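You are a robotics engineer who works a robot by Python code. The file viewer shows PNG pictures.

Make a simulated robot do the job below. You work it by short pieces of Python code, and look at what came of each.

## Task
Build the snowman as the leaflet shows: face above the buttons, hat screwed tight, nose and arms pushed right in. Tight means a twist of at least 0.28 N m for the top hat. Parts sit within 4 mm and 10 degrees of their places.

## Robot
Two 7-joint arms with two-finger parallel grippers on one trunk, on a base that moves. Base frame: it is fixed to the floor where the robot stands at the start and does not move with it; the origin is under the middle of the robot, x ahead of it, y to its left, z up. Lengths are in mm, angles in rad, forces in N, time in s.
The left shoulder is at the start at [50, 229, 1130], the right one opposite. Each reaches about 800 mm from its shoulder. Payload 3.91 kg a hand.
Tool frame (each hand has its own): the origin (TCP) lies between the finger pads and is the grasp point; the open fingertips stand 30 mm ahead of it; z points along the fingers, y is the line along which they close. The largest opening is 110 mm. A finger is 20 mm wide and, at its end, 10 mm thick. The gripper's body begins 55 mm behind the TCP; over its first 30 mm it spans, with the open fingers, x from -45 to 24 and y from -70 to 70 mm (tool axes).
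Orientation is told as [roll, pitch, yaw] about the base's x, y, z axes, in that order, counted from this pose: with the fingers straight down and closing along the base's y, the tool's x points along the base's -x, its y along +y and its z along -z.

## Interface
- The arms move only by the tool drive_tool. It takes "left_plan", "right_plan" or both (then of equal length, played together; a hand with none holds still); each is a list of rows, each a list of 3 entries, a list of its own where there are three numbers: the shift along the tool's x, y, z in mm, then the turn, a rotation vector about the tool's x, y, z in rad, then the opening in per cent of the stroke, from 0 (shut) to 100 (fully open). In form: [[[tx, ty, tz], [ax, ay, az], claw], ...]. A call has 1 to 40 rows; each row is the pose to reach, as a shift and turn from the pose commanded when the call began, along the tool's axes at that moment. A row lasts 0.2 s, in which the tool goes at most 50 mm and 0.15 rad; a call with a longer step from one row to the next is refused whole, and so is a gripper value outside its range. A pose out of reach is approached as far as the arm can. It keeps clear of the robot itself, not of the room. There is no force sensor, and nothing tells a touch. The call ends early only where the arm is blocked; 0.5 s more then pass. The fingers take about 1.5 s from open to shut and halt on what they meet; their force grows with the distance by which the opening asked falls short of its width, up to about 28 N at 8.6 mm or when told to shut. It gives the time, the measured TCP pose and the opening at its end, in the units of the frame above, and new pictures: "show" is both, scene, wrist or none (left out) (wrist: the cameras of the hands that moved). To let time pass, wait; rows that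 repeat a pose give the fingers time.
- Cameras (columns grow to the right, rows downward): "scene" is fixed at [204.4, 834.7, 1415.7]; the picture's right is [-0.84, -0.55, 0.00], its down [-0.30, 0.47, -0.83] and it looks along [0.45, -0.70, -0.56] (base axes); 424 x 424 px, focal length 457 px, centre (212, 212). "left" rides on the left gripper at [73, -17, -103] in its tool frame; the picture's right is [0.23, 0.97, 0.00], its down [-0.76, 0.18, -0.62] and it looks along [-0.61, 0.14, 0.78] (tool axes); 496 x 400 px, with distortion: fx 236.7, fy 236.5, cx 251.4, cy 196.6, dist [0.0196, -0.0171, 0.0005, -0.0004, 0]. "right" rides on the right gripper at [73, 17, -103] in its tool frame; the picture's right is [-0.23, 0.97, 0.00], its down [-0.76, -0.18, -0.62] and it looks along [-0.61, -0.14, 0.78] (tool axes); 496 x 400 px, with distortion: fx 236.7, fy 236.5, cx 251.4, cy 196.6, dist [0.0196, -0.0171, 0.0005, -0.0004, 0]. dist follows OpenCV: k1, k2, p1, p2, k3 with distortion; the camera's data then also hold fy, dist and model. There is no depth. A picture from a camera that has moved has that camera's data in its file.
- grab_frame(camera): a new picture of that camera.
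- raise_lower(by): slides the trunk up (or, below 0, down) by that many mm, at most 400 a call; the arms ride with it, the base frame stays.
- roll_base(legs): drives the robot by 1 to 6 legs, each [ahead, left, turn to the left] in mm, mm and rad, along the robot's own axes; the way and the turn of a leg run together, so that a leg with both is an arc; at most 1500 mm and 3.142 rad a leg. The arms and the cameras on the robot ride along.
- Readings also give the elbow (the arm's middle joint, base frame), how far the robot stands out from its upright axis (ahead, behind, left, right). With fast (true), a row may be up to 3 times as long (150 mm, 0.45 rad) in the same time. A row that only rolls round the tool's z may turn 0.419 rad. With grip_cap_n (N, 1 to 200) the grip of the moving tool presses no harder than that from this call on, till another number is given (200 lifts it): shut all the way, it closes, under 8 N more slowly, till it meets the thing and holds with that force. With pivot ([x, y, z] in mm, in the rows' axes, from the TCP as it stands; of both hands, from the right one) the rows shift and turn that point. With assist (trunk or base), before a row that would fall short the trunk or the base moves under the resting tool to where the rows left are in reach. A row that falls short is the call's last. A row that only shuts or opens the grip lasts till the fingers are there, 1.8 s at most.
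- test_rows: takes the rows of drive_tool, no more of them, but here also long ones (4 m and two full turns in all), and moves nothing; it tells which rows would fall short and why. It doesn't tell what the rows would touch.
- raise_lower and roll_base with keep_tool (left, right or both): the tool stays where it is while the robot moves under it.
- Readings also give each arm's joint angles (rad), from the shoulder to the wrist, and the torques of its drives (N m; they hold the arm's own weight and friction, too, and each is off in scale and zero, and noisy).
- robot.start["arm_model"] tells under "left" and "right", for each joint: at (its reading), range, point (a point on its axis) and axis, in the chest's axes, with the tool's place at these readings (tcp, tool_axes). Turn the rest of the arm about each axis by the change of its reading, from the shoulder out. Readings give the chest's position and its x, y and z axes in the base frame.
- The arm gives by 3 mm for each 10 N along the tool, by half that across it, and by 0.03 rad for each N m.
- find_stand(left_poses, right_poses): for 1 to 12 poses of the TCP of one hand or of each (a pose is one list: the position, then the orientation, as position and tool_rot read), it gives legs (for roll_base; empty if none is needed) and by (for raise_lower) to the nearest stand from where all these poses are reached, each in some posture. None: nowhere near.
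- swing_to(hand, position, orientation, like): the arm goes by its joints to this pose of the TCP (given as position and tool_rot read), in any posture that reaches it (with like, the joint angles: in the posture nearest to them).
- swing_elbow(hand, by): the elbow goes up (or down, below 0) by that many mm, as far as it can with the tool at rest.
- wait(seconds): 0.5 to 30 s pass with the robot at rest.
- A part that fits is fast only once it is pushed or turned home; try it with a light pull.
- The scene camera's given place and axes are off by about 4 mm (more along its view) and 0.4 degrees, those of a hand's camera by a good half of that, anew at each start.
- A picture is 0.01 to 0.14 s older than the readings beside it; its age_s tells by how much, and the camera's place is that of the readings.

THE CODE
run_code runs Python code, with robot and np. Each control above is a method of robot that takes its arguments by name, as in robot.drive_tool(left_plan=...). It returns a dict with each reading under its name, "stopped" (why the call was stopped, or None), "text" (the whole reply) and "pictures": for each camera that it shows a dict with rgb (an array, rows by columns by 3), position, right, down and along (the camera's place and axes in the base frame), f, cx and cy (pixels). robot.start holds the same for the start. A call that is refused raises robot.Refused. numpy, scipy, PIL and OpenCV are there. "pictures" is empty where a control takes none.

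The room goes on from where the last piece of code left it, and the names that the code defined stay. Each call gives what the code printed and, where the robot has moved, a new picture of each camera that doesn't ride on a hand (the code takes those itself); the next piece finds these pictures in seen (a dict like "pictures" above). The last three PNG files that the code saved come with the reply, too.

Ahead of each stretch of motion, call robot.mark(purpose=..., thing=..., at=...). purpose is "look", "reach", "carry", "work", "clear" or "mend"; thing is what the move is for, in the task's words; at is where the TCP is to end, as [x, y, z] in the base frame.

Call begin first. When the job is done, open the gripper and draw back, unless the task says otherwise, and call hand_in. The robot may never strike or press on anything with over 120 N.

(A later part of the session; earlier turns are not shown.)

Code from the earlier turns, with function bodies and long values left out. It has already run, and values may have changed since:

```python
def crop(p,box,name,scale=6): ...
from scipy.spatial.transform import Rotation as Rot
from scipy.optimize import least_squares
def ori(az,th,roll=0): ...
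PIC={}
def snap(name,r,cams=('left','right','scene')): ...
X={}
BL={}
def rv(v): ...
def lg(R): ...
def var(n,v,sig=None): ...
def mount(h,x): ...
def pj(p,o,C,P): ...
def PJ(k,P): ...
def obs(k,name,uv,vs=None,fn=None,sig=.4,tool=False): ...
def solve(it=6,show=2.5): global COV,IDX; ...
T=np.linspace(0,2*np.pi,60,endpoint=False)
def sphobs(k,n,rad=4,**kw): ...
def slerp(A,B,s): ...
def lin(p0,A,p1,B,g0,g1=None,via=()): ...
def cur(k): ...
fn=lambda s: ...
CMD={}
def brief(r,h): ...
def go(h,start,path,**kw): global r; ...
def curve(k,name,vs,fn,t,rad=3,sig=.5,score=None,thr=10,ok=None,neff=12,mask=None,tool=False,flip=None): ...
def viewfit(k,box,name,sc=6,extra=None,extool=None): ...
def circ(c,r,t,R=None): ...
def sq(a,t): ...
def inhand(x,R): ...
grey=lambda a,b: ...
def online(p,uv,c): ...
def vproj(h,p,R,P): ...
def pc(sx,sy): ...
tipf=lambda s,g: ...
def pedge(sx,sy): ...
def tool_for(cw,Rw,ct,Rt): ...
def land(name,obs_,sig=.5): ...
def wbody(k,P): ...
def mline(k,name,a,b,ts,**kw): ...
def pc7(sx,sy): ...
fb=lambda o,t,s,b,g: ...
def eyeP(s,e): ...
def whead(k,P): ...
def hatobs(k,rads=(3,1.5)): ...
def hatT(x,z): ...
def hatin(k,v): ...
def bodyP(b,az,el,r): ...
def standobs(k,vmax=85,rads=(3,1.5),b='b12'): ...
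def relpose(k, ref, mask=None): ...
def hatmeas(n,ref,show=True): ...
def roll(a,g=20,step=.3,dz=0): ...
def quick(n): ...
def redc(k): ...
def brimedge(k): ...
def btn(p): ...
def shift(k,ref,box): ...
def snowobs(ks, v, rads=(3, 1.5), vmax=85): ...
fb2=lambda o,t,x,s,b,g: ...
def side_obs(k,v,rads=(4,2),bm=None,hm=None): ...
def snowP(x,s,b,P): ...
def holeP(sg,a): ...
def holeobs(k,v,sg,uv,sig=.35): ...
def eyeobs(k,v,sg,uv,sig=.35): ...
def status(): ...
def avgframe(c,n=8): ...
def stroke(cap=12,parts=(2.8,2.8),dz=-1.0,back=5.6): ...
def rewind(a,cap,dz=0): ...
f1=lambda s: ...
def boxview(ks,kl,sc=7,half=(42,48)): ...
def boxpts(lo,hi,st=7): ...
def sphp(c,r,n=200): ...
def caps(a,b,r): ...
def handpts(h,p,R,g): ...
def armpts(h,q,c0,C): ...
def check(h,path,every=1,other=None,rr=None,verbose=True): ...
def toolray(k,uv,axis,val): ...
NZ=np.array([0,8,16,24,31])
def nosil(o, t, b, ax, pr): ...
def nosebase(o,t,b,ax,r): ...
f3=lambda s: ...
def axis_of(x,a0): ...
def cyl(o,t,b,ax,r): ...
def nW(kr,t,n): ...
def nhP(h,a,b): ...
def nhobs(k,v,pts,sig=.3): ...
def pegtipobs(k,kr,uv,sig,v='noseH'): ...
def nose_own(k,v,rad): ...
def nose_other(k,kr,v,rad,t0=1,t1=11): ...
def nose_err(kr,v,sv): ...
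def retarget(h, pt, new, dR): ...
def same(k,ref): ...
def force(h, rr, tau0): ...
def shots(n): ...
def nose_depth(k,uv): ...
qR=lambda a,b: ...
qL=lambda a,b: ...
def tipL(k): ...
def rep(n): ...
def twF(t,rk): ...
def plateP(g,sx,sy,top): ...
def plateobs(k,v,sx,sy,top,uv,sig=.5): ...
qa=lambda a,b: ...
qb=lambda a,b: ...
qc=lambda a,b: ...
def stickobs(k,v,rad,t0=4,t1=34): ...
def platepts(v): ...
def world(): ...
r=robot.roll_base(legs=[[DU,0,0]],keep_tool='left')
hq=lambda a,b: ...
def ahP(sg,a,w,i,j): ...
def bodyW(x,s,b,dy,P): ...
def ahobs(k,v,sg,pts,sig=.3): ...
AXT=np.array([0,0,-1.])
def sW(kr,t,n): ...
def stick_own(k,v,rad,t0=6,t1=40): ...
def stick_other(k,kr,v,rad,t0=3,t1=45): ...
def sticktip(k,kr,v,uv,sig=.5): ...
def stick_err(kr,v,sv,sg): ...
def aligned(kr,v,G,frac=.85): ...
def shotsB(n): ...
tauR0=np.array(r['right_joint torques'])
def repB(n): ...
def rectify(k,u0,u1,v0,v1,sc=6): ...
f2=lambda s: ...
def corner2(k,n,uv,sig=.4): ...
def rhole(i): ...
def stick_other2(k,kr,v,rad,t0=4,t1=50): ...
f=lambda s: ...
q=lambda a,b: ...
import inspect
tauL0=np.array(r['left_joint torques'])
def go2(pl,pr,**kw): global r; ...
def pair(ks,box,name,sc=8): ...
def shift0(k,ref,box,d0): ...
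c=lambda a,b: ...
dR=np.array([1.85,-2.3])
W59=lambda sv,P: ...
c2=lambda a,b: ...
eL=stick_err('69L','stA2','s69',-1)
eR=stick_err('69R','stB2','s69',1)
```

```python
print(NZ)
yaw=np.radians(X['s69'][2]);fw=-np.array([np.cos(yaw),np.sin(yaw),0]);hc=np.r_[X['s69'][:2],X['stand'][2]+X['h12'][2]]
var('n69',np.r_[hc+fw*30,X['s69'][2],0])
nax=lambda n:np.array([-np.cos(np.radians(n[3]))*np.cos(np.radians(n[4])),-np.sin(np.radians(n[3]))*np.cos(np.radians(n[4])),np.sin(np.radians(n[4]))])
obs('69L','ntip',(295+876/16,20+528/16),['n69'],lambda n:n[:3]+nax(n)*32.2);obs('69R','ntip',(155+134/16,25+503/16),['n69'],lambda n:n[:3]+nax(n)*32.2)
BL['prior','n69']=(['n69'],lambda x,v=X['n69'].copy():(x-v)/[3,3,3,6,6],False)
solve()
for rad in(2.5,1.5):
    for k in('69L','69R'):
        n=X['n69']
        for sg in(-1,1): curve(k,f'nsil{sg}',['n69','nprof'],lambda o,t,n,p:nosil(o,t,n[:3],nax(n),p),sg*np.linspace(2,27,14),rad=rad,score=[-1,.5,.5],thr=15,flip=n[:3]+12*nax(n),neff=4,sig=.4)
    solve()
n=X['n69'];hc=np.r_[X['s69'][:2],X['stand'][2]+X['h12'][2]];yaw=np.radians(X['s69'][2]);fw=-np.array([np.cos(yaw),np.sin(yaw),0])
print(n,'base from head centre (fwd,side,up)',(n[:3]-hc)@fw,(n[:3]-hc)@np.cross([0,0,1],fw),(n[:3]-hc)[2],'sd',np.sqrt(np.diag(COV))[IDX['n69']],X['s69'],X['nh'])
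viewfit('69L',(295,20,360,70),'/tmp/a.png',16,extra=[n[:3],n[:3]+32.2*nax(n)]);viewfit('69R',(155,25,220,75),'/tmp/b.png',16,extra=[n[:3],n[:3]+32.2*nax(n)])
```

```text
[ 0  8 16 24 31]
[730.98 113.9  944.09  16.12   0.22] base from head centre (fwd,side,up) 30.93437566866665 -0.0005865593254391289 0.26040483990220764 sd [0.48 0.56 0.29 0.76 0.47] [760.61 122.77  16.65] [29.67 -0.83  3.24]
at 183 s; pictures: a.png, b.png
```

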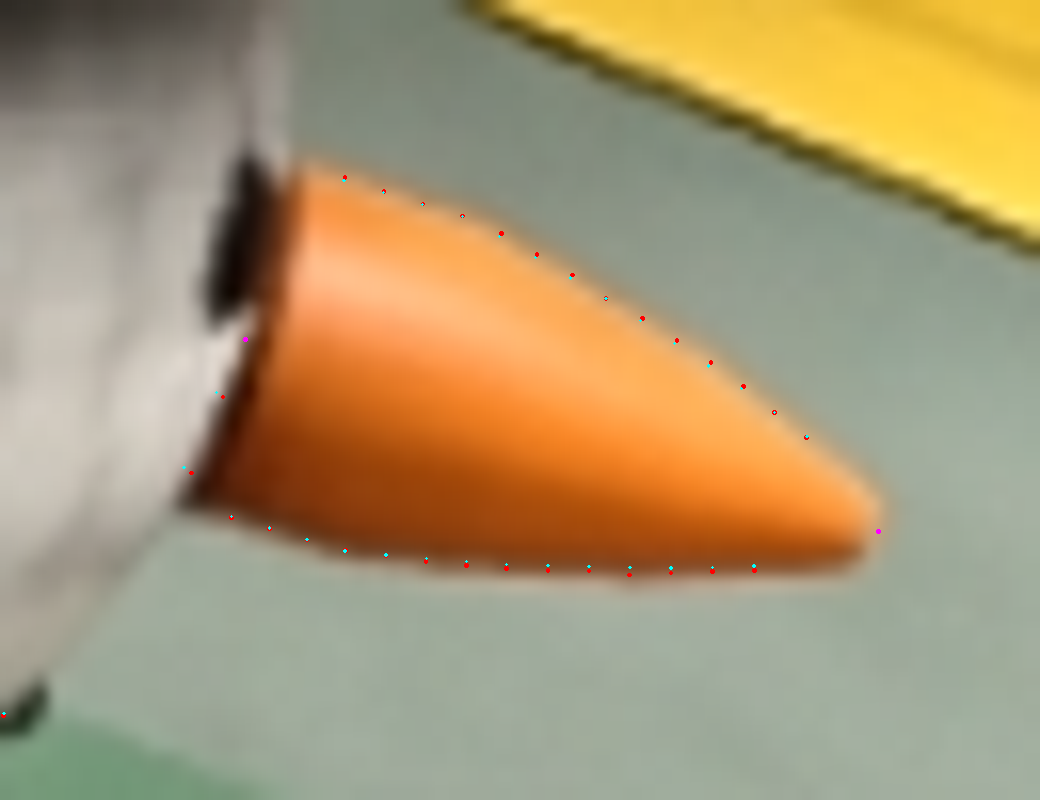

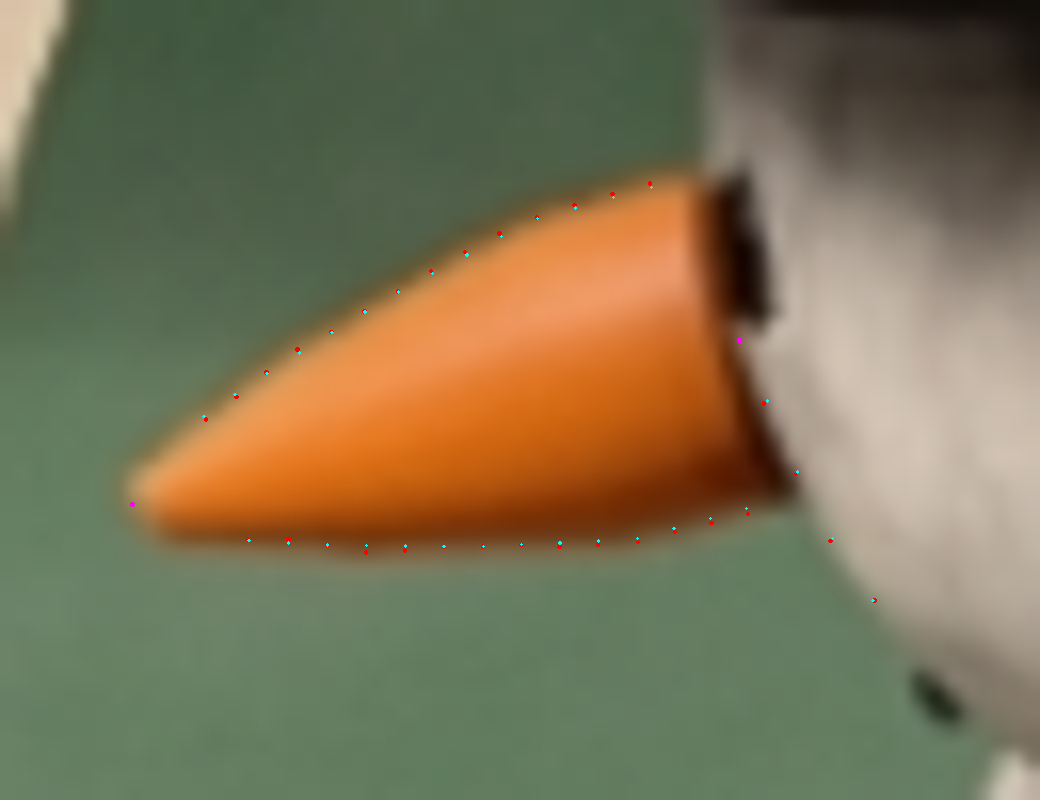

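```python
eL=stick_err('69L','stA2','s69',-1);eR=stick_err('69R','stB2','s69',1)
BASE={}
for h,e,v,keep in(('left',eL,'stA2',[.2,.15]),('right',eR,'stB2',[.15,-.2])):
    k='69'+h[0].upper();tip,hole,Gh,_=e;_,ax=sW(k,X['T'+k],X[v])
    w=np.cross(-ax,Gh[:,2])*.8-Gh[:,2]*(Gh.T@cur(k)[1])[1,0]*.7
    p,A=retarget(h,tip,hole+Gh[:,0]*keep[0]+Gh[:,1]*keep[1],Rot.from_rotvec(w).as_matrix())
    BASE[h]=(p,A,Gh);print(h,Gh.T@(p-CMD[h][0]),Gh.T@w*1000)
def tw(h,ds,g=0,dx=0,dy=0):
    p,A,Gh=BASE[h];gs=np.broadcast_to(g,len(ds));return [(p+Gh@[dx,dy,d],A,gg) for d,gg in zip(ds,gs)]
tauL1=np.array(r['left_joint torques']);tauR1=np.array(r['right_joint torques'])
def FF(): print('F left',BASE['left'][2].T@force('left',r,tauL0),'F right',BASE['right'][2].T@force('right',r,tauR0))
robot.mark(purpose='mend',thing='arms (twigs): push in and press home again',at=list(BASE['left'][0]+BASE['left'][2][:,2]*27))
go2(tw('left',[-3.3,-2.2,-1,.3,1.8,3.5,5.5,7.5]),tw('right',[-5.5,-3.5,-1.6,.2,1.8,3.5,5.5,7.5]))
FF();snap('70',r);r70=r
pair(['64L','70L'],(235,100,270,160),'/tmp/a.png',16);pair(['51R','70R'],(240,105,275,165),'/tmp/b.png',16)
```

```text
tip - hole (up,side,in) [ 0.44  0.75 -3.85] axis [ -3.19   8.51 999.96] tool x along side -3.4446411328873445 cmd off [-0.74  1.29 -0.88]
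tip - hole (up,side,in) [-0.   -1.36 -6.76] axis [  3.57  -7.47 999.97] tool x along side 9.358343428042124 cmd off [ 1.28 -0.77 -0.39]
left [-0.46  0.03  3.84] [6.81 2.55 2.41]
right [0.42 0.61 6.75] [-5.97 -2.85 -6.55]
t 184.9 stopped None
  left [726.6, 233.5, 936.2] [-0.01, 1.081, 1.878] gap 3.0 
   q [1.112, 0.948, -1.194, 1.384, -0.792, 1.049, -1.337] 
   tau [14.83, 3.8, 6.87, 0.84, 0.71, -0.36, -0.13] elbow [378.6, 446.8, 1047.5]
  right [796.7, 10.0, 937.6] [0.001, 1.072, -1.258] gap 3.6 
   q [1.363, 0.351, -1.491, 0.873, -0.642, 1.203, -1.508] 
   tau [17.95, 1.53, 5.03, 0.52, 0.54, 0.19, 0.02] elbow [603.2, -315.5, 1066.1]
  chest [216.8, -50.3, 1127.1] ["left joints allow a turn about the tool's z of: [1.745, -4.887]", "right joints allow a turn about the tool's z of: [4.887, -1.571]"]
left off target [-1.13 -0.07 -0.61] [ 6.41  0.92 -0.43]
right off target [ 0.39 -0.55 -2.57] [ 2.57 -3.87 -3.42]
F left [ 0.5   0.45 -0.12] F right [-0.19  0.2   0.82]
at 185 s; pictures: scene, a.png, b.png
```

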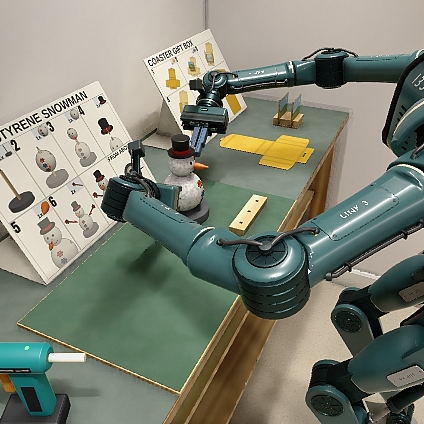

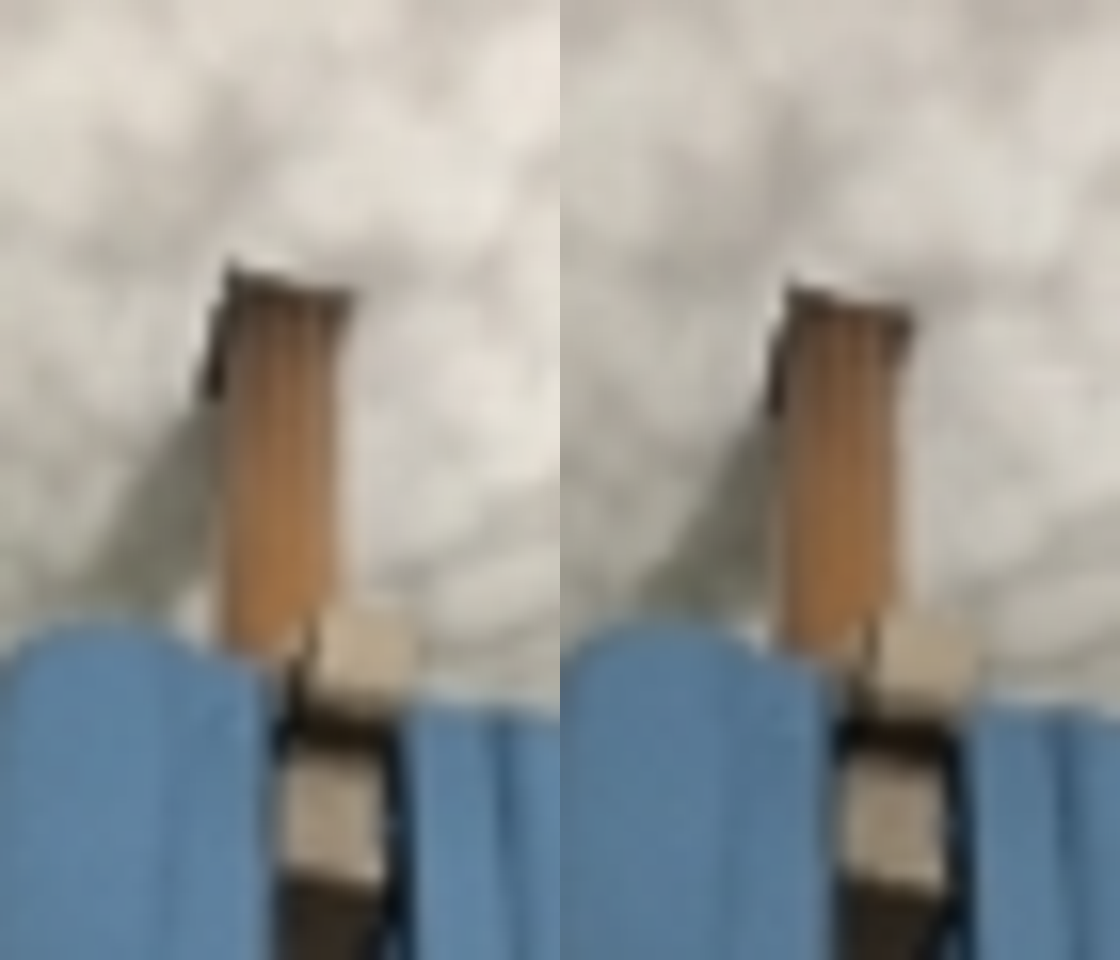

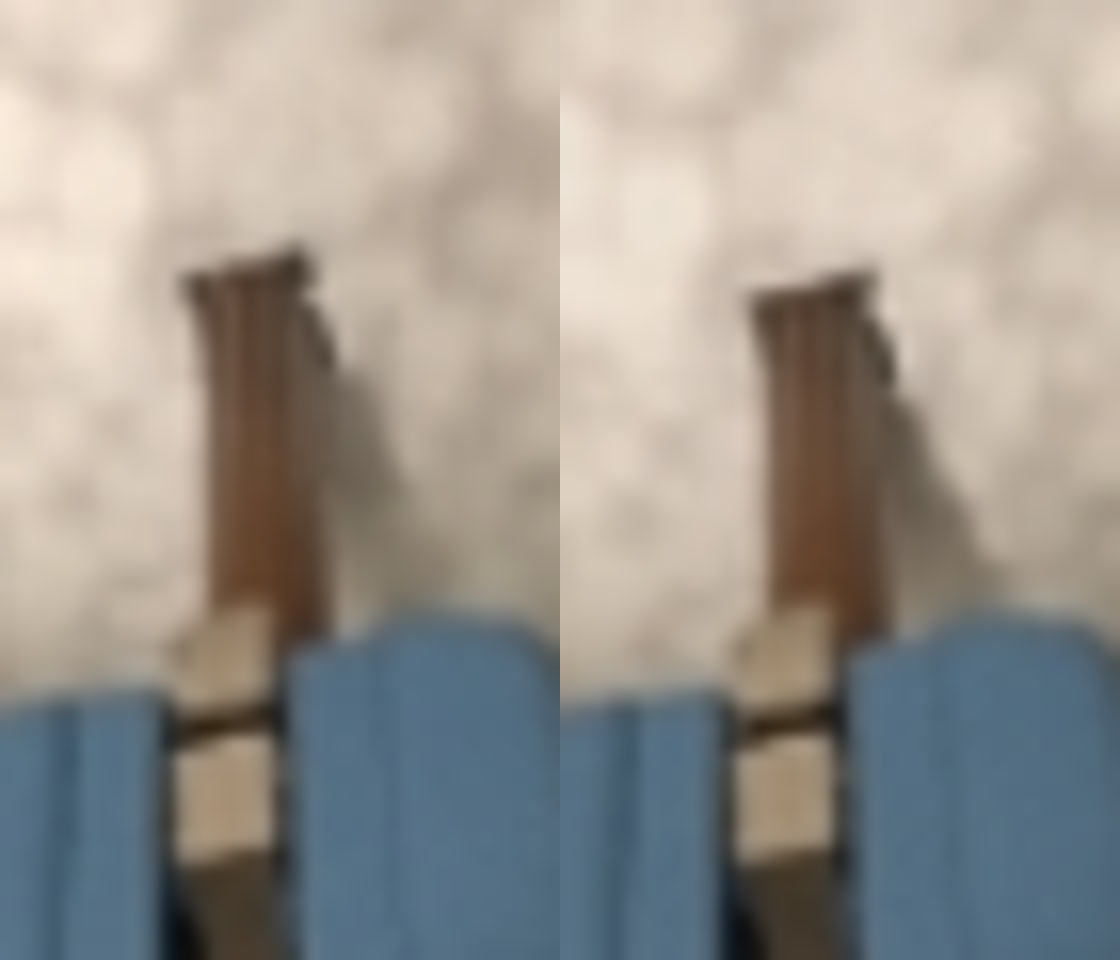

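```python
go2(tw('left',[10,14,18,21.5,24.5,26.5,28,29]),tw('right',[10,14,18,21.5,24.5,26.5,28,29]))
FF();snap('71',r);r71=r
print('hole R',shift('71R','59R',(245,126,268,142)),'hole L',shift('71L','65L',(240,115,266,134)))
pair(['65L','71L'],(235,110,270,160),'/tmp/a.png',16);pair(['56R','71R'],(240,115,275,165),'/tmp/b.png',16)
```

```text
t 186.9 stopped None
  left [729.9, 215.6, 926.8] [-0.01, 1.081, 1.878] gap 3.0 
   q [1.103, 0.909, -1.203, 1.379, -0.813, 1.016, -1.326] 
   tau [14.59, 1.5, 6.09, 1.6, 0.74, -0.39, -0.19] elbow [384.5, 441.0, 1038.2]
  right [792.7, 28.5, 928.3] [0.003, 1.072, -1.258] gap 3.6 
   q [1.347, 0.318, -1.492, 0.866, -0.653, 1.171, -1.504] 
   tau [16.63, -0.19, 4.59, 2.11, 0.6, 0.14, -0.01] elbow [601.0, -305.8, 1062.7]
  chest [216.5, -50.3, 1127.1] ["left joints allow a turn about the tool's z of: [1.745, -5.061]", "right joints allow a turn about the tool's z of: [4.887, -1.571]"]
left off target [-0.92  2.23 -1.76] [ 6.41  0.92 -0.43]
right off target [ 1.05  1.27 -3.08] [ 0.57 -3.86 -3.43]
F left [1.03 0.13 4.42] F right [ 0.01 -0.15  4.96]
hole R [-0.51  0.06] hole L [ 0.06 -0.04]
at 187 s; pictures: scene, a.png, b.png
```

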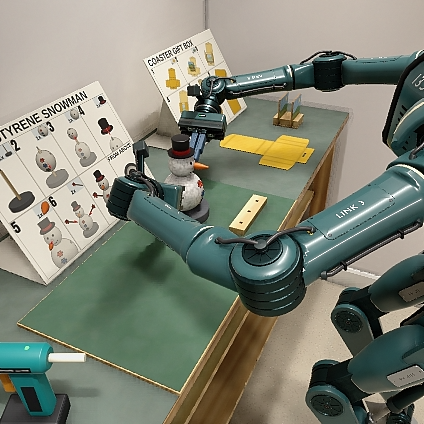

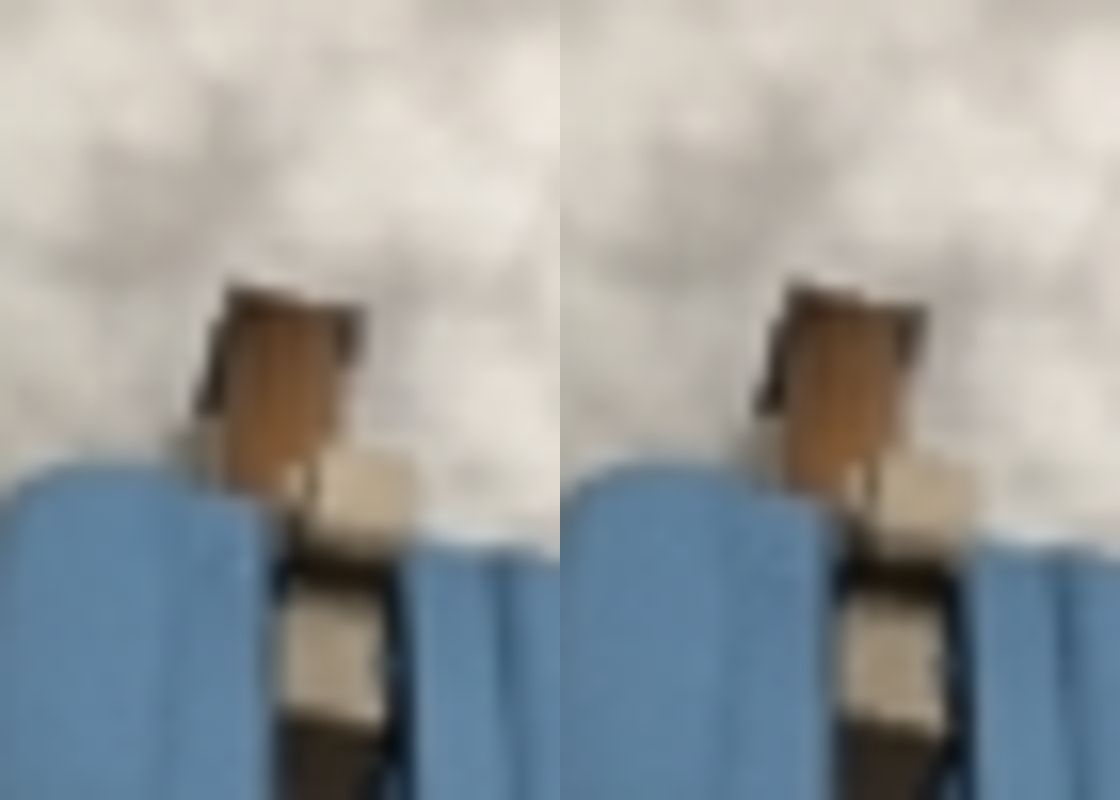

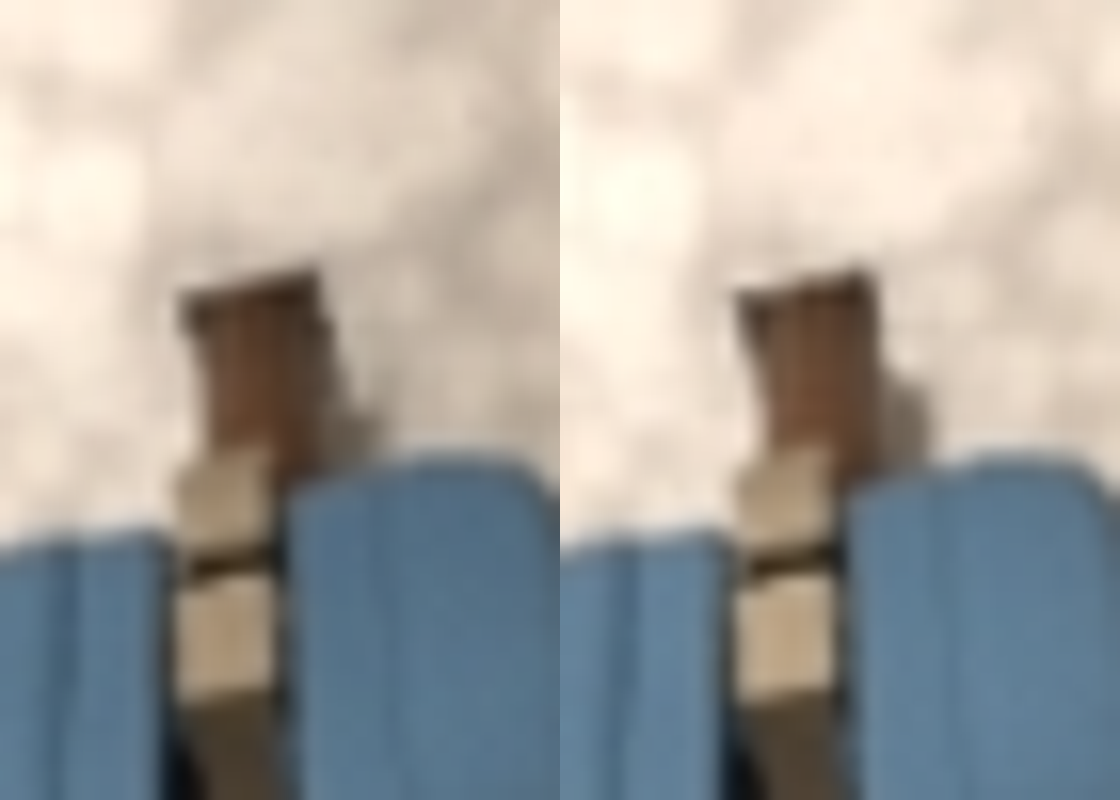

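```python
ds=[31,33,34.7,35.5,35.5,33.5,31,29.3]
go2(tw('left',ds),tw('right',ds))
FF();snap('72',r);r72=r
print('hole R',shift('72R','71R',(245,126,268,142)),'hole L',shift('72L','71L',(240,115,266,134)))
print('plate R',shift('72R','71R',(251,144,257,162)),'plate L',shift('72L','71L',(253,146,259,158)))
pair(['71L','72L'],(235,110,270,160),'/tmp/a.png',16);pair(['71R','72R'],(240,115,275,165),'/tmp/b.png',16)
```

```text
t 188.6 stopped None
  left [730.0, 215.6, 926.9] [-0.012, 1.081, 1.878] gap 3.0 
   q [1.101, 0.911, -1.201, 1.382, -0.815, 1.014, -1.325] 
   tau [14.02, 1.8, 6.09, 2.21, 0.77, -0.3, -0.11] elbow [384.5, 441.0, 1038.2]
  right [792.7, 28.5, 928.3] [0.003, 1.074, -1.26] gap 3.6 
   q [1.346, 0.319, -1.491, 0.869, -0.656, 1.171, -1.503] 
   tau [17.37, -2.06, 4.35, 1.93, 0.63, 0.26, -0.07] elbow [600.8, -301.2, 1061.3]
  chest [216.6, -50.4, 1126.9] ["left joints allow a turn about the tool's z of: [1.745, -5.061]", "right joints allow a turn about the tool's z of: [4.887, -1.571]"]
left off target [-0.82  2.13 -2.08] [ 8.41  0.92 -0.43]
right off target [ 1.05  1.27 -3.38] [-1.19 -1.86 -2.47]
F left [0.98 1.12 4.15] F right [0.81 0.12 6.69]
hole R [0.02 0.03] hole L [0.26 0.26]
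plate R [0.01 0.03] plate L [0.04 0.  ]
at 189 s; pictures: scene, a.png, b.png
```

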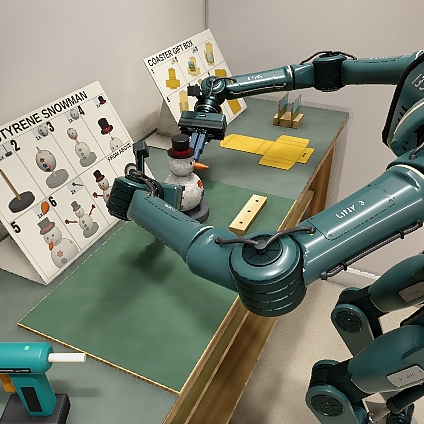

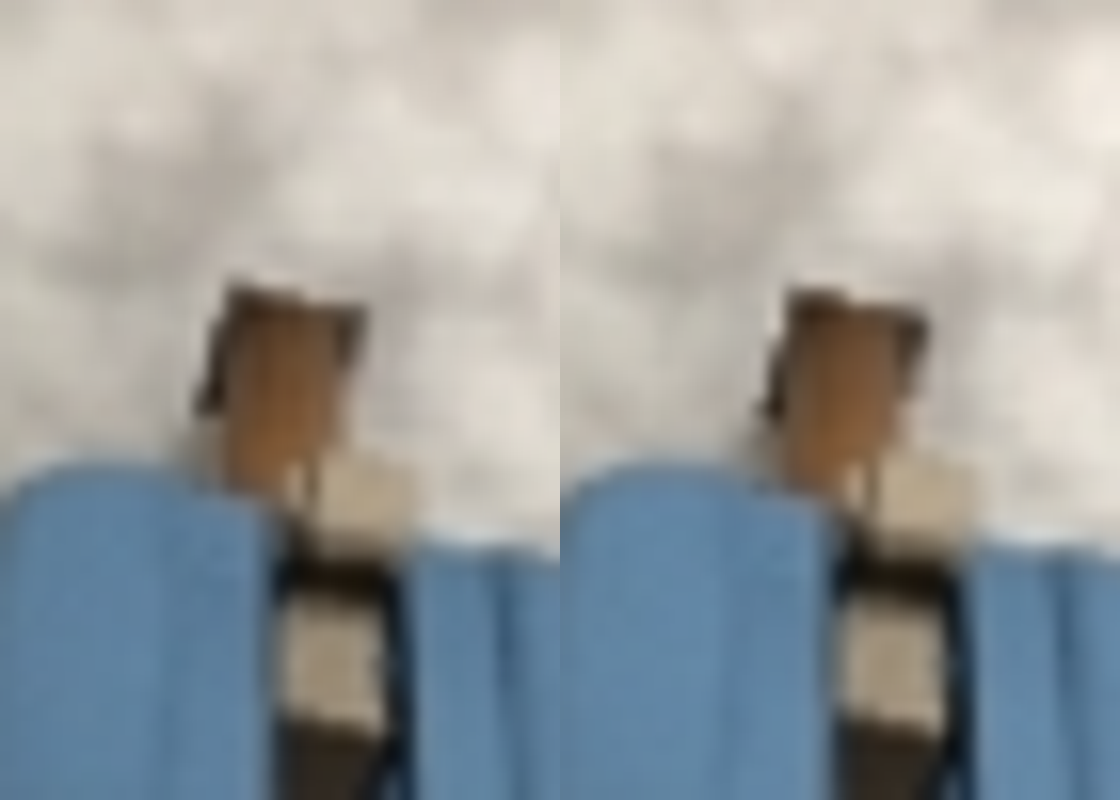

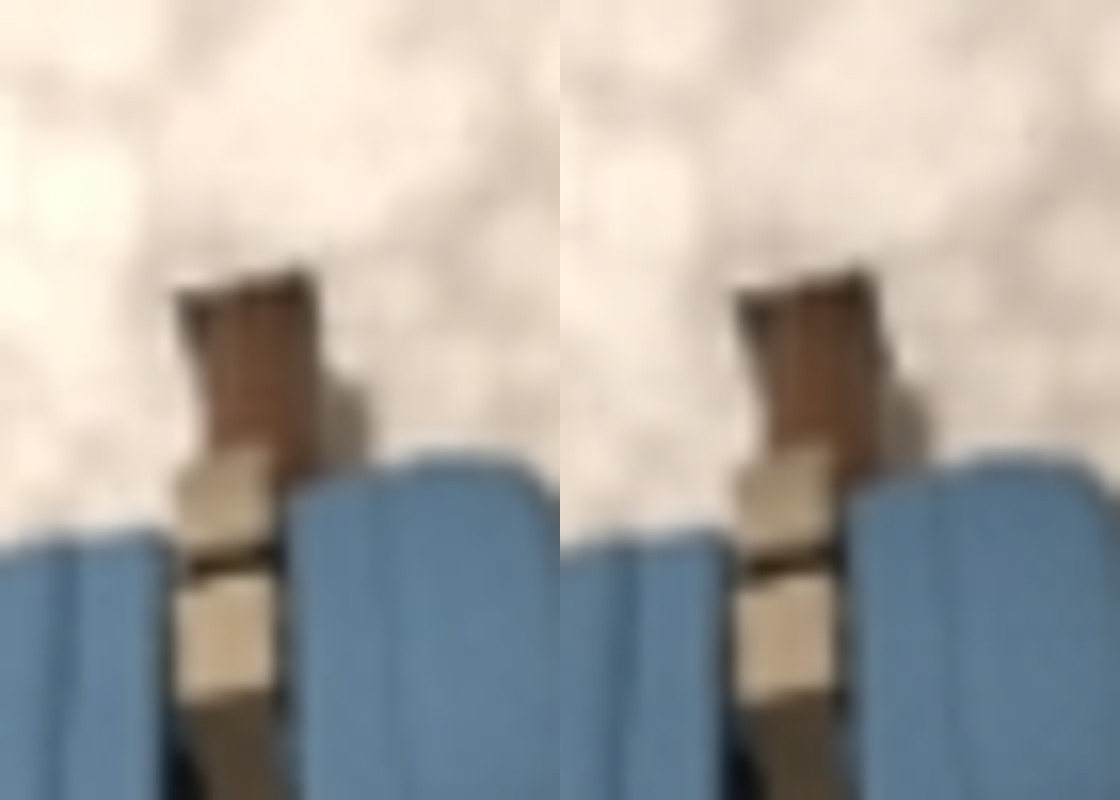

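```python
robot.mark(purpose='clear',thing='arms (twigs): let go',at=list(BASE['left'][0]+BASE['left'][2][:,2]*28))
go2(tw('left',[28.6,28.3,28,28],g=[3,7,10,10]),tw('right',[28.4,28,27.8,27.8],g=[3,7,10,10]))
FF();snap('73',r);r73=r
print('hole R',shift('73R','72R',(245,126,268,142)),'hole L',shift('73L','72L',(240,115,266,134)))
pair(['72L','73L'],(230,110,280,190),'/tmp/a.png',12);pair(['72R','73R'],(230,115,280,195),'/tmp/b.png',12)
```

```text
t 189.8 stopped None
  left [730.9, 215.1, 927.4] [-0.012, 1.084, 1.874] gap 11.2 
   q [1.103, 0.908, -1.201, 1.381, -0.819, 1.014, -1.325] 
   tau [15.51, 3.38, 6.72, 0.38, 0.62, -0.28, -0.2] elbow [385.1, 435.6, 1040.1]
  right [790.7, 29.3, 927.5] [-0.002, 1.081, -1.264] gap 11.3 
   q [1.342, 0.319, -1.487, 0.867, -0.653, 1.171, -1.504] 
   tau [18.31, 2.02, 5.31, 0.45, 0.52, 0.2, 0.0] elbow [601.7, -306.4, 1064.3]
  chest [216.7, -50.3, 1127.1] ["left joints allow a turn about the tool's z of: [1.745, -5.061]", "right joints allow a turn about the tool's z of: [4.887, -1.571]"]
left off target [-0.02  1.43 -0.35] [4.88 3.93 1.43]
right off target [ 1.   -0.4  -0.29] [ 0.3   5.13 -0.58]
F left [0.52 0.07 0.02] F right [ 0.    0.09 -0.23]
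hole R [0.86 0.8 ] hole L [-0.6   1.52]
at 190 s; pictures: scene, a.png, b.png
```

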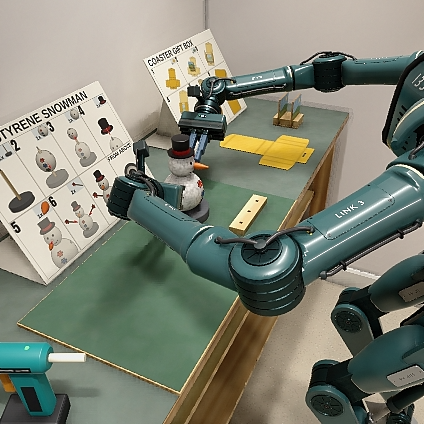

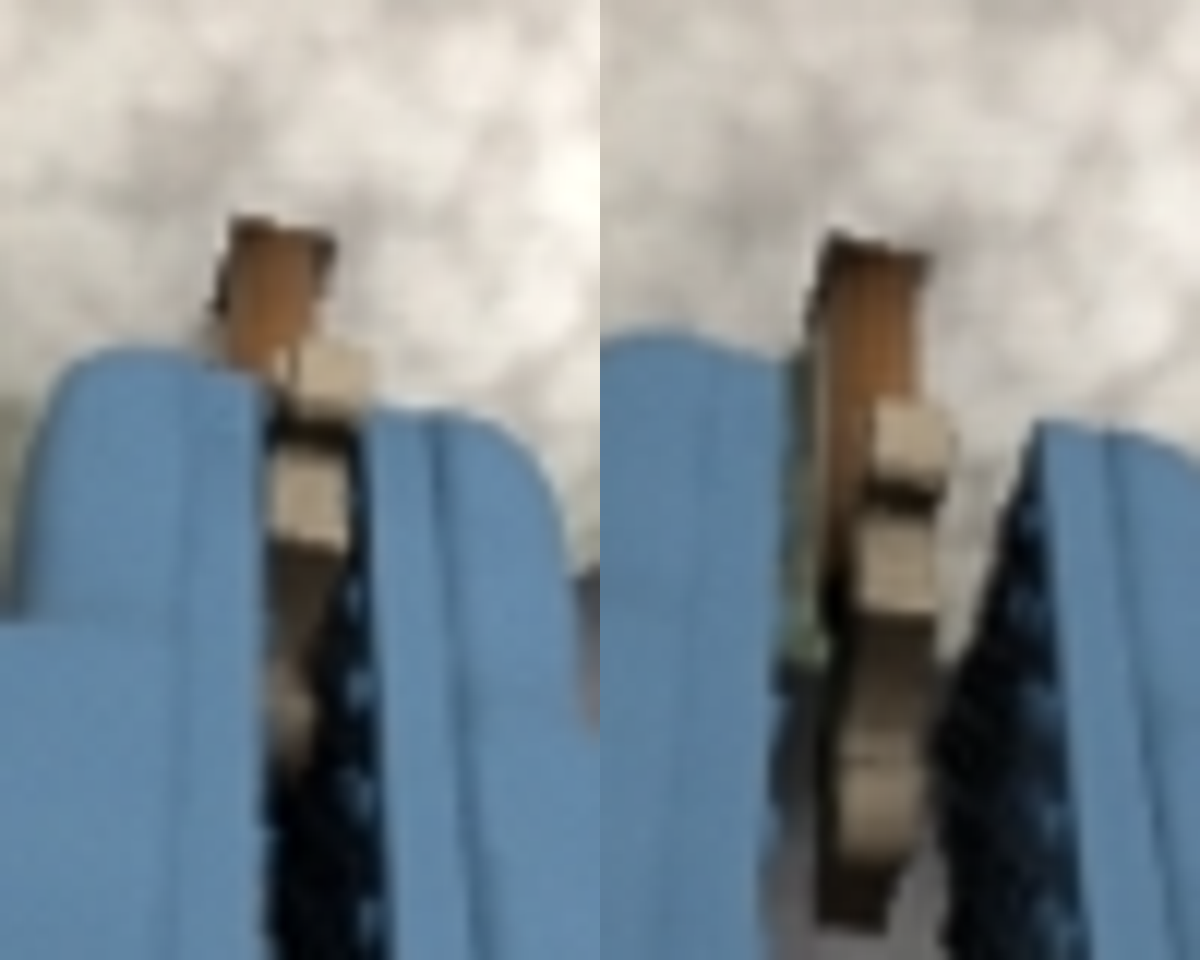

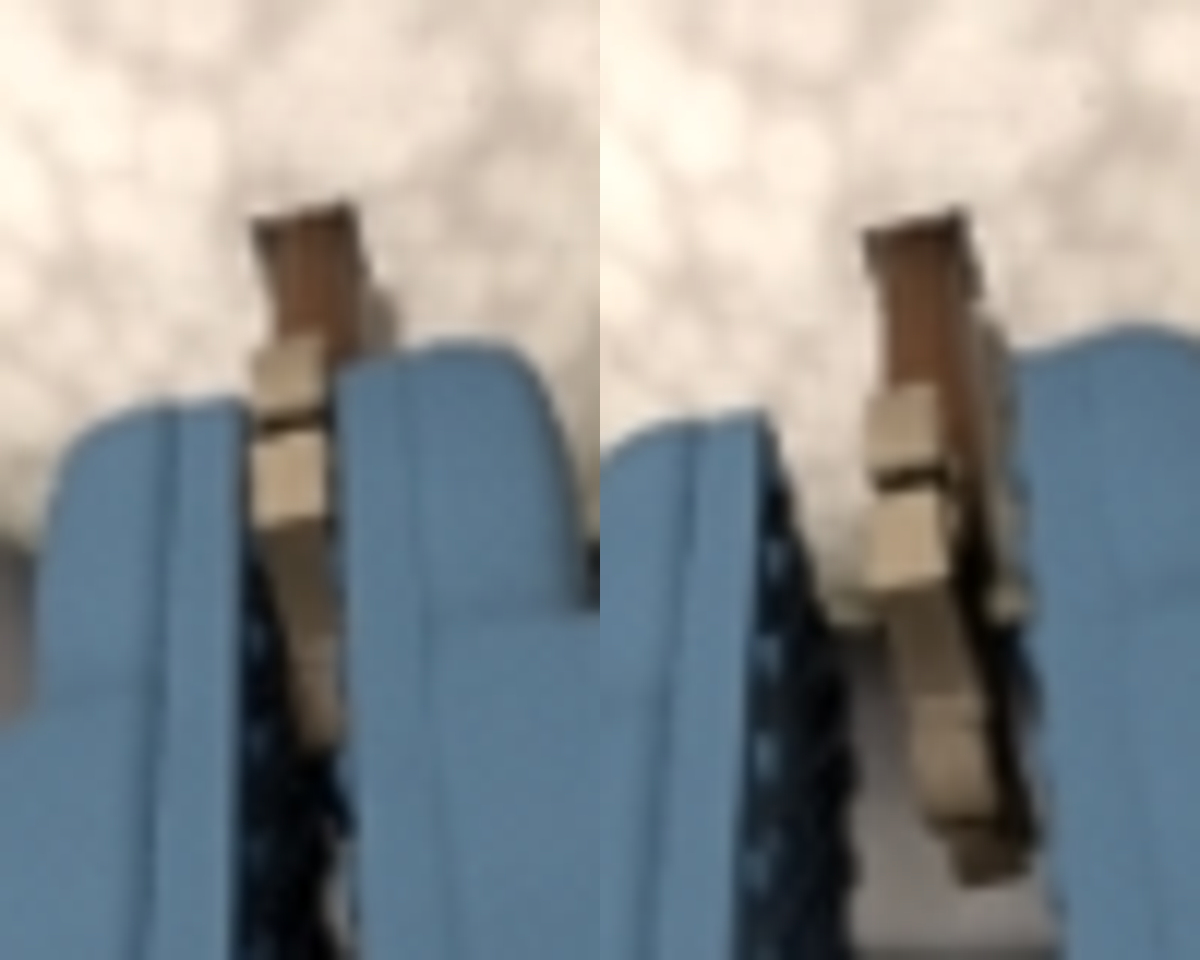

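```python
print(AXT)
pair(['72L','73L'],(244,132,266,192),'/tmp/a.png',22);pair(['72R','73R'],(246,136,270,196),'/tmp/b.png',22)
```

```text
[ 0.  0. -1.]
at 190 s; pictures: a.png, b.png
```

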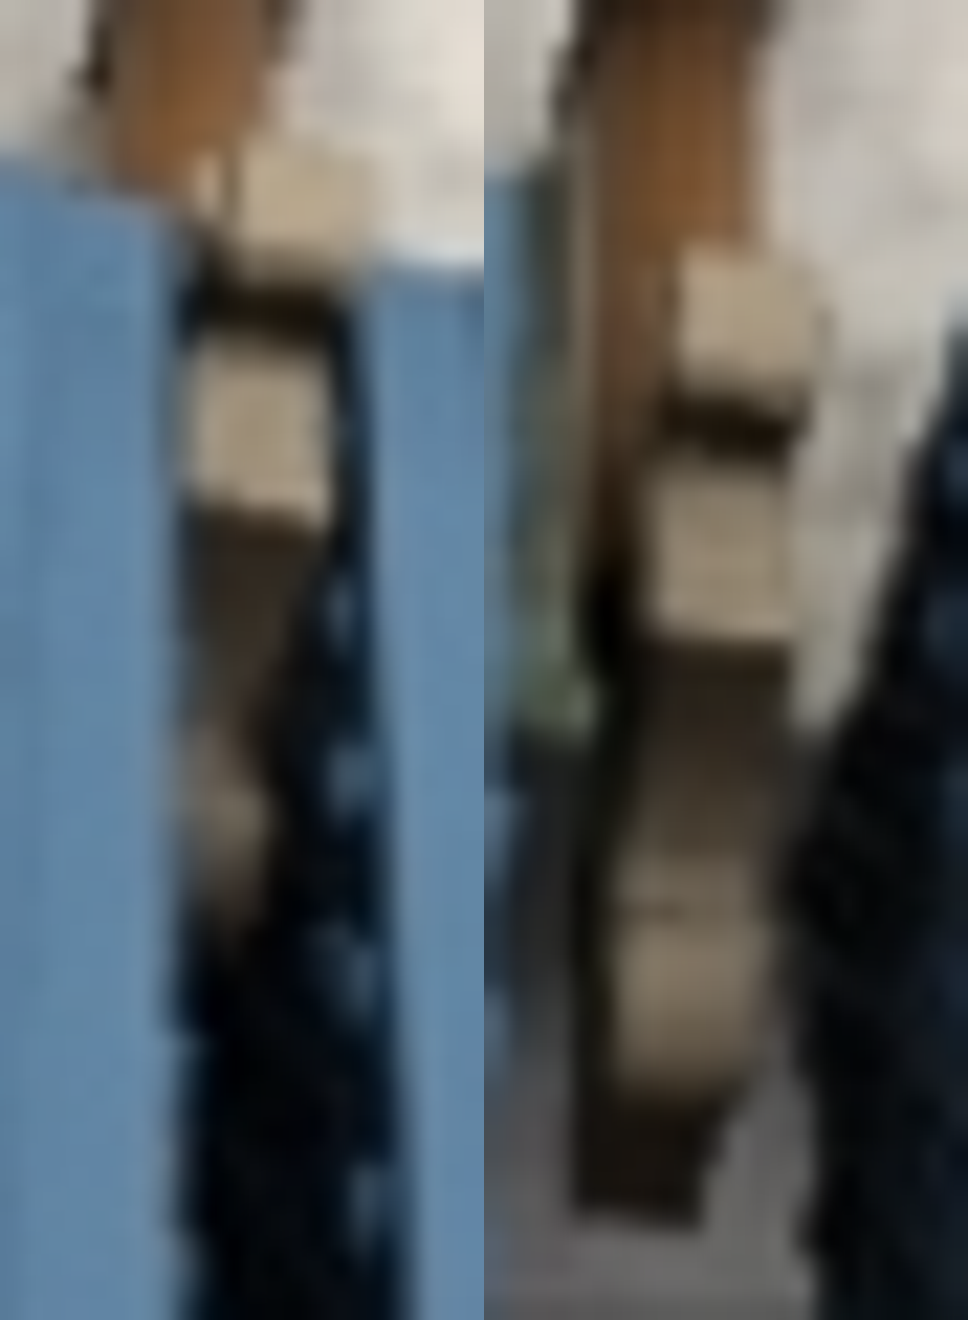

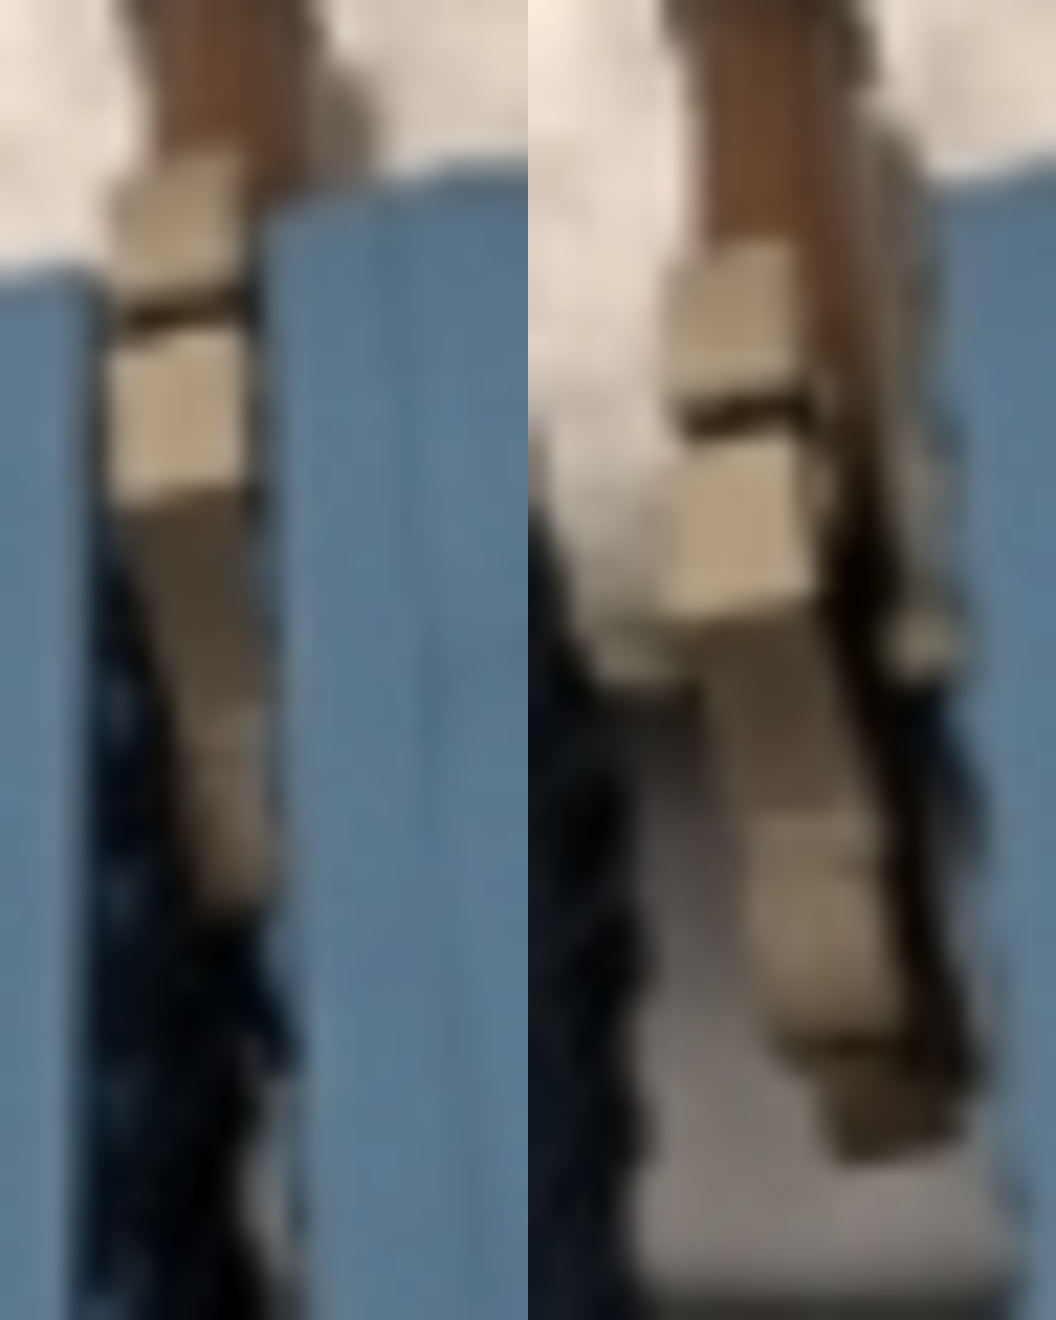

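```python
from scipy.ndimage import gaussian_filter, map_coordinates
def hp(k):
    g=np.log(PIC[k]['rgb'].astype(float).mean(2)+1);return gaussian_filter(g,.6)-gaussian_filter(g,2.5)
def hole_in_tool(k,ref,sv,sg,stv,depth=26.8,verbose=True):
    h=PIC[k]['cam'];W=lambda P:bodyW(X[sv],X['stand'],X['b12'],X['dyaw'],P)
    hole=W(ahP(sg,X['armL'],X['ahw'],0,0));Gh=ori(X[sv][2]+X['dyaw'][0]+90*sg,90-X['armL'][1]);R0=X['body'][3];c=hole+Gh[:,2]*X['armL'][0]
    a,b=np.meshgrid(np.arange(-2,22,.6),np.arange(-20,20,.6));m=((a>9)|(abs(b)>11))&(a*a+b*b<23**2);a,b=a[m],b[m]
    P=c+np.outer(a,Gh[:,0])+np.outer(b,Gh[:,1])-np.outer(np.sqrt(R0**2-a*a-b*b),Gh[:,2])
    S=lambda I,uv:map_coordinates(I,[uv[:,1]-.5,uv[:,0]-.5],order=3,mode='nearest')
    t=S(hp(ref),PJ(ref,P));I=hp(k);o,C=mount(h,X['H'+h]);Q=(P-hole)@Gh
    st=X[stv];ax=axis_of(st,AXT);ctr=st[:3]+ax*depth
    Rm=PIC[k]['R'].T@Gh
    def res(x):
        s=S(I,pj(PIC[k],o,C,ctr+[x[0],x[1],0]+Q@(rv([0,0,x[2]/100])@Rm).T));return s/s.std()-t/t.std()
    best=min((least_squares(res,[u,v,0]) for u in(-1,1) for v in(-1,1)),key=lambda z:z.cost)
    return -best.x[:2],1-best.cost/len(t)
for k in['65L','66L','67L','71L','72L']:
    print(k,[ (np.round(a,2),round(b,2)) for a,b in [hole_in_tool(k,'62L','s59',-1,'stA'),hole_in_tool(k,'63L','s59',-1,'stA'),hole_in_tool(k,'69L','s69',-1,'stA')]])
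for k in['55R','56R','57R','58R','59R','64R','65R','66R','67R','71R','72R']:
    print(k,[ (np.round(a,2),round(b,2)) for a,b in [hole_in_tool(k,'49R','s47',1,'stB'),hole_in_tool(k,'50R','s47',1,'stB'),hole_in_tool(k,'69R','s69',1,'stB')]])
```

```text
65L [(array([ 0.6 , -0.28]), np.float64(0.93)), (array([ 0.52, -0.23]), np.float64(0.94)), (array([ 0.62, -0.19]), np.float64(0.95))]
66L [(array([ 0.64, -0.68]), np.float64(0.93)), (array([ 0.54, -0.63]), np.float64(0.94)), (array([ 0.65, -0.59]), np.float64(0.94))]
67L [(array([ 0.58, -0.3 ]), np.float64(0.93)), (array([ 0.49, -0.24]), np.float64(0.95)), (array([ 0.59, -0.21]), np.float64(0.95))]
71L [(array([ 0.6 , -0.31]), np.float64(0.93)), (array([ 0.51, -0.26]), np.float64(0.94)), (array([ 0.61, -0.22]), np.float64(0.94))]
72L [(array([ 0.66, -0.52]), np.float64(0.93)), (array([ 0.57, -0.46]), np.float64(0.94)), (array([ 0.67, -0.42]), np.float64(0.95))]
55R [(array([-0.23,  0.14]), np.float64(0.95)), (array([-0.1 ,  0.15]), np.float64(0.96)), (array([-0.22,  0.17]), np.float64(0.95))]
56R [(array([0.05, 0.09]), np.float64(0.95)), (array([0.19, 0.09]), np.float64(0.96)), (array([0.07, 0.12]), np.float64(0.95))]
57R [(array([-0.02,  0.96]), np.float64(0.95)), (array([0.12, 0.97]), np.float64(0.96)), (array([-0.  ,  0.99]), np.float64(0.95))]
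58R [(array([0.05, 0.42]), np.float64(0.95)), (array([0.18, 0.43]), np.float64(0.96)), (array([0.06, 0.45]), np.float64(0.95))]
59R [(array([ 0.03, -0.1 ]), np.float64(0.94)), (array([ 0.17, -0.09]), np.float64(0.95)), (array([ 0.04, -0.07]), np.float64(0.96))]
64R [(array([ 0.02, -0.04]), np.float64(0.95)), (array([ 0.15, -0.03]), np.float64(0.96)), (array([ 0.03, -0.01]), np.float64(0.96))]
65R [(array([ 0.05, -0.16]), np.float64(0.94)), (array([ 0.19, -0.16]), np.float64(0.95)), (array([ 0.06, -0.13]), np.float64(0.96))]
66R [(array([0.03, 0.08]), np.float64(0.94)), (array([0.17, 0.08]), np.float64(0.95)), (array([0.04, 0.11]), np.float64(0.96))]
67R [(array([-0.07, -0.42]), np.float64(0.94)), (array([ 0.06, -0.41]), np.float64(0.95)), (array([-0.06, -0.38]), np.float64(0.96))]
71R [(array([-0.  ,  0.34]), np.float64(0.94)), (array([0.13, 0.35]), np.float64(0.95)), (array([0.01, 0.38]), np.float64(0.96))]
72R [(array([-0.01,  0.4 ]), np.float64(0.95)), (array([0.13, 0.41]), np.float64(0.96)), (array([0.  , 0.44]), np.float64(0.96))]
at 190 s; pictures: none, as the robot has not moved
```

```python
robot.mark(purpose='mend',thing='arms (twigs): grip again and press home harder',at=list(BASE['left'][0]+BASE['left'][2][:,2]*28))
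N0={'left':28,'right':27.8};PIV={}
def tw2(h,spec):
    # spec: (push mm, share of the levelling, grip, side mm)
    p,A,Gh=BASE[h];p=p+Gh[:,2]*N0[h];piv=p+Gh[:,2]*78;out=[]
    for d,u,g,dy in spec:
        R=Rot.from_rotvec(-Gh[:,1]*.032*u).as_matrix()
        out.append((piv+R@(p-piv)+Gh[:,2]*d+Gh[:,1]*dy,R@A,g))
    return out
print(BASE['left'][2].T@(tw2('left',[(0,1,0,0)])[0][0]-CMD['left'][0]))
sp=lambda k,sy:[(0,0,0,0),(0,0,0,0),(.3,.5,0,0),(1,1,0,0)]+[(d*k,1,0,sy*d/16) for d in(3,6,9,12,14.5,16,16)]
go2(tw2('left',sp(.97,.5)),tw2('right',sp(1.05,-.3)))
FF();snap('74',r);r74=r
print(hole_in_tool('74L','69L','s69',-1,'stA'),hole_in_tool('74R','69R','s69',1,'stB'))
pair(['72L','74L'],(230,110,280,190),'/tmp/a.png',12);pair(['72R','74R'],(230,115,280,195),'/tmp/b.png',12)
```

```text
[ 2.5  -0.    0.04]
t 192.4 stopped None
  left [734.0, 206.9, 926.7] [-0.017, 1.045, 1.875] gap 4.5 
   q [1.124, 0.892, -1.222, 1.388, -0.862, 1.0, -1.279] 
   tau [12.14, -4.24, 3.66, 2.74, 0.74, -0.53, -0.22] elbow [391.7, 436.5, 1041.5]
  right [791.7, 31.9, 930.1] [0.006, 1.039, -1.263] gap 3.7 
   q [1.363, 0.311, -1.506, 0.876, -0.681, 1.155, -1.47] 
   tau [9.75, -12.2, 1.56, 6.83, 0.69, -0.75, -0.01] elbow [600.6, -302.1, 1067.5]
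  chest [217.1, -50.9, 1127.0] ["left joints allow a turn about the tool's z of: [1.745, -4.887]", "right joints allow a turn about the tool's z of: [4.887, -1.571]"]
left off target [ 0.73  0.46 -7.88] [10.85 -3.07  1.17]
right off target [  1.23   1.66 -16.49] [-6.8  -4.86 -1.01]
F left [ 0.28 -1.43 17.18] F right [-0.86  4.08 31.05]
(array([ 1.18, -1.96]), np.float64(0.21414238855752754)) (array([1.35, 1.19]), np.float64(0.9442655095784587))
at 192 s; pictures: scene, a.png, b.png
```

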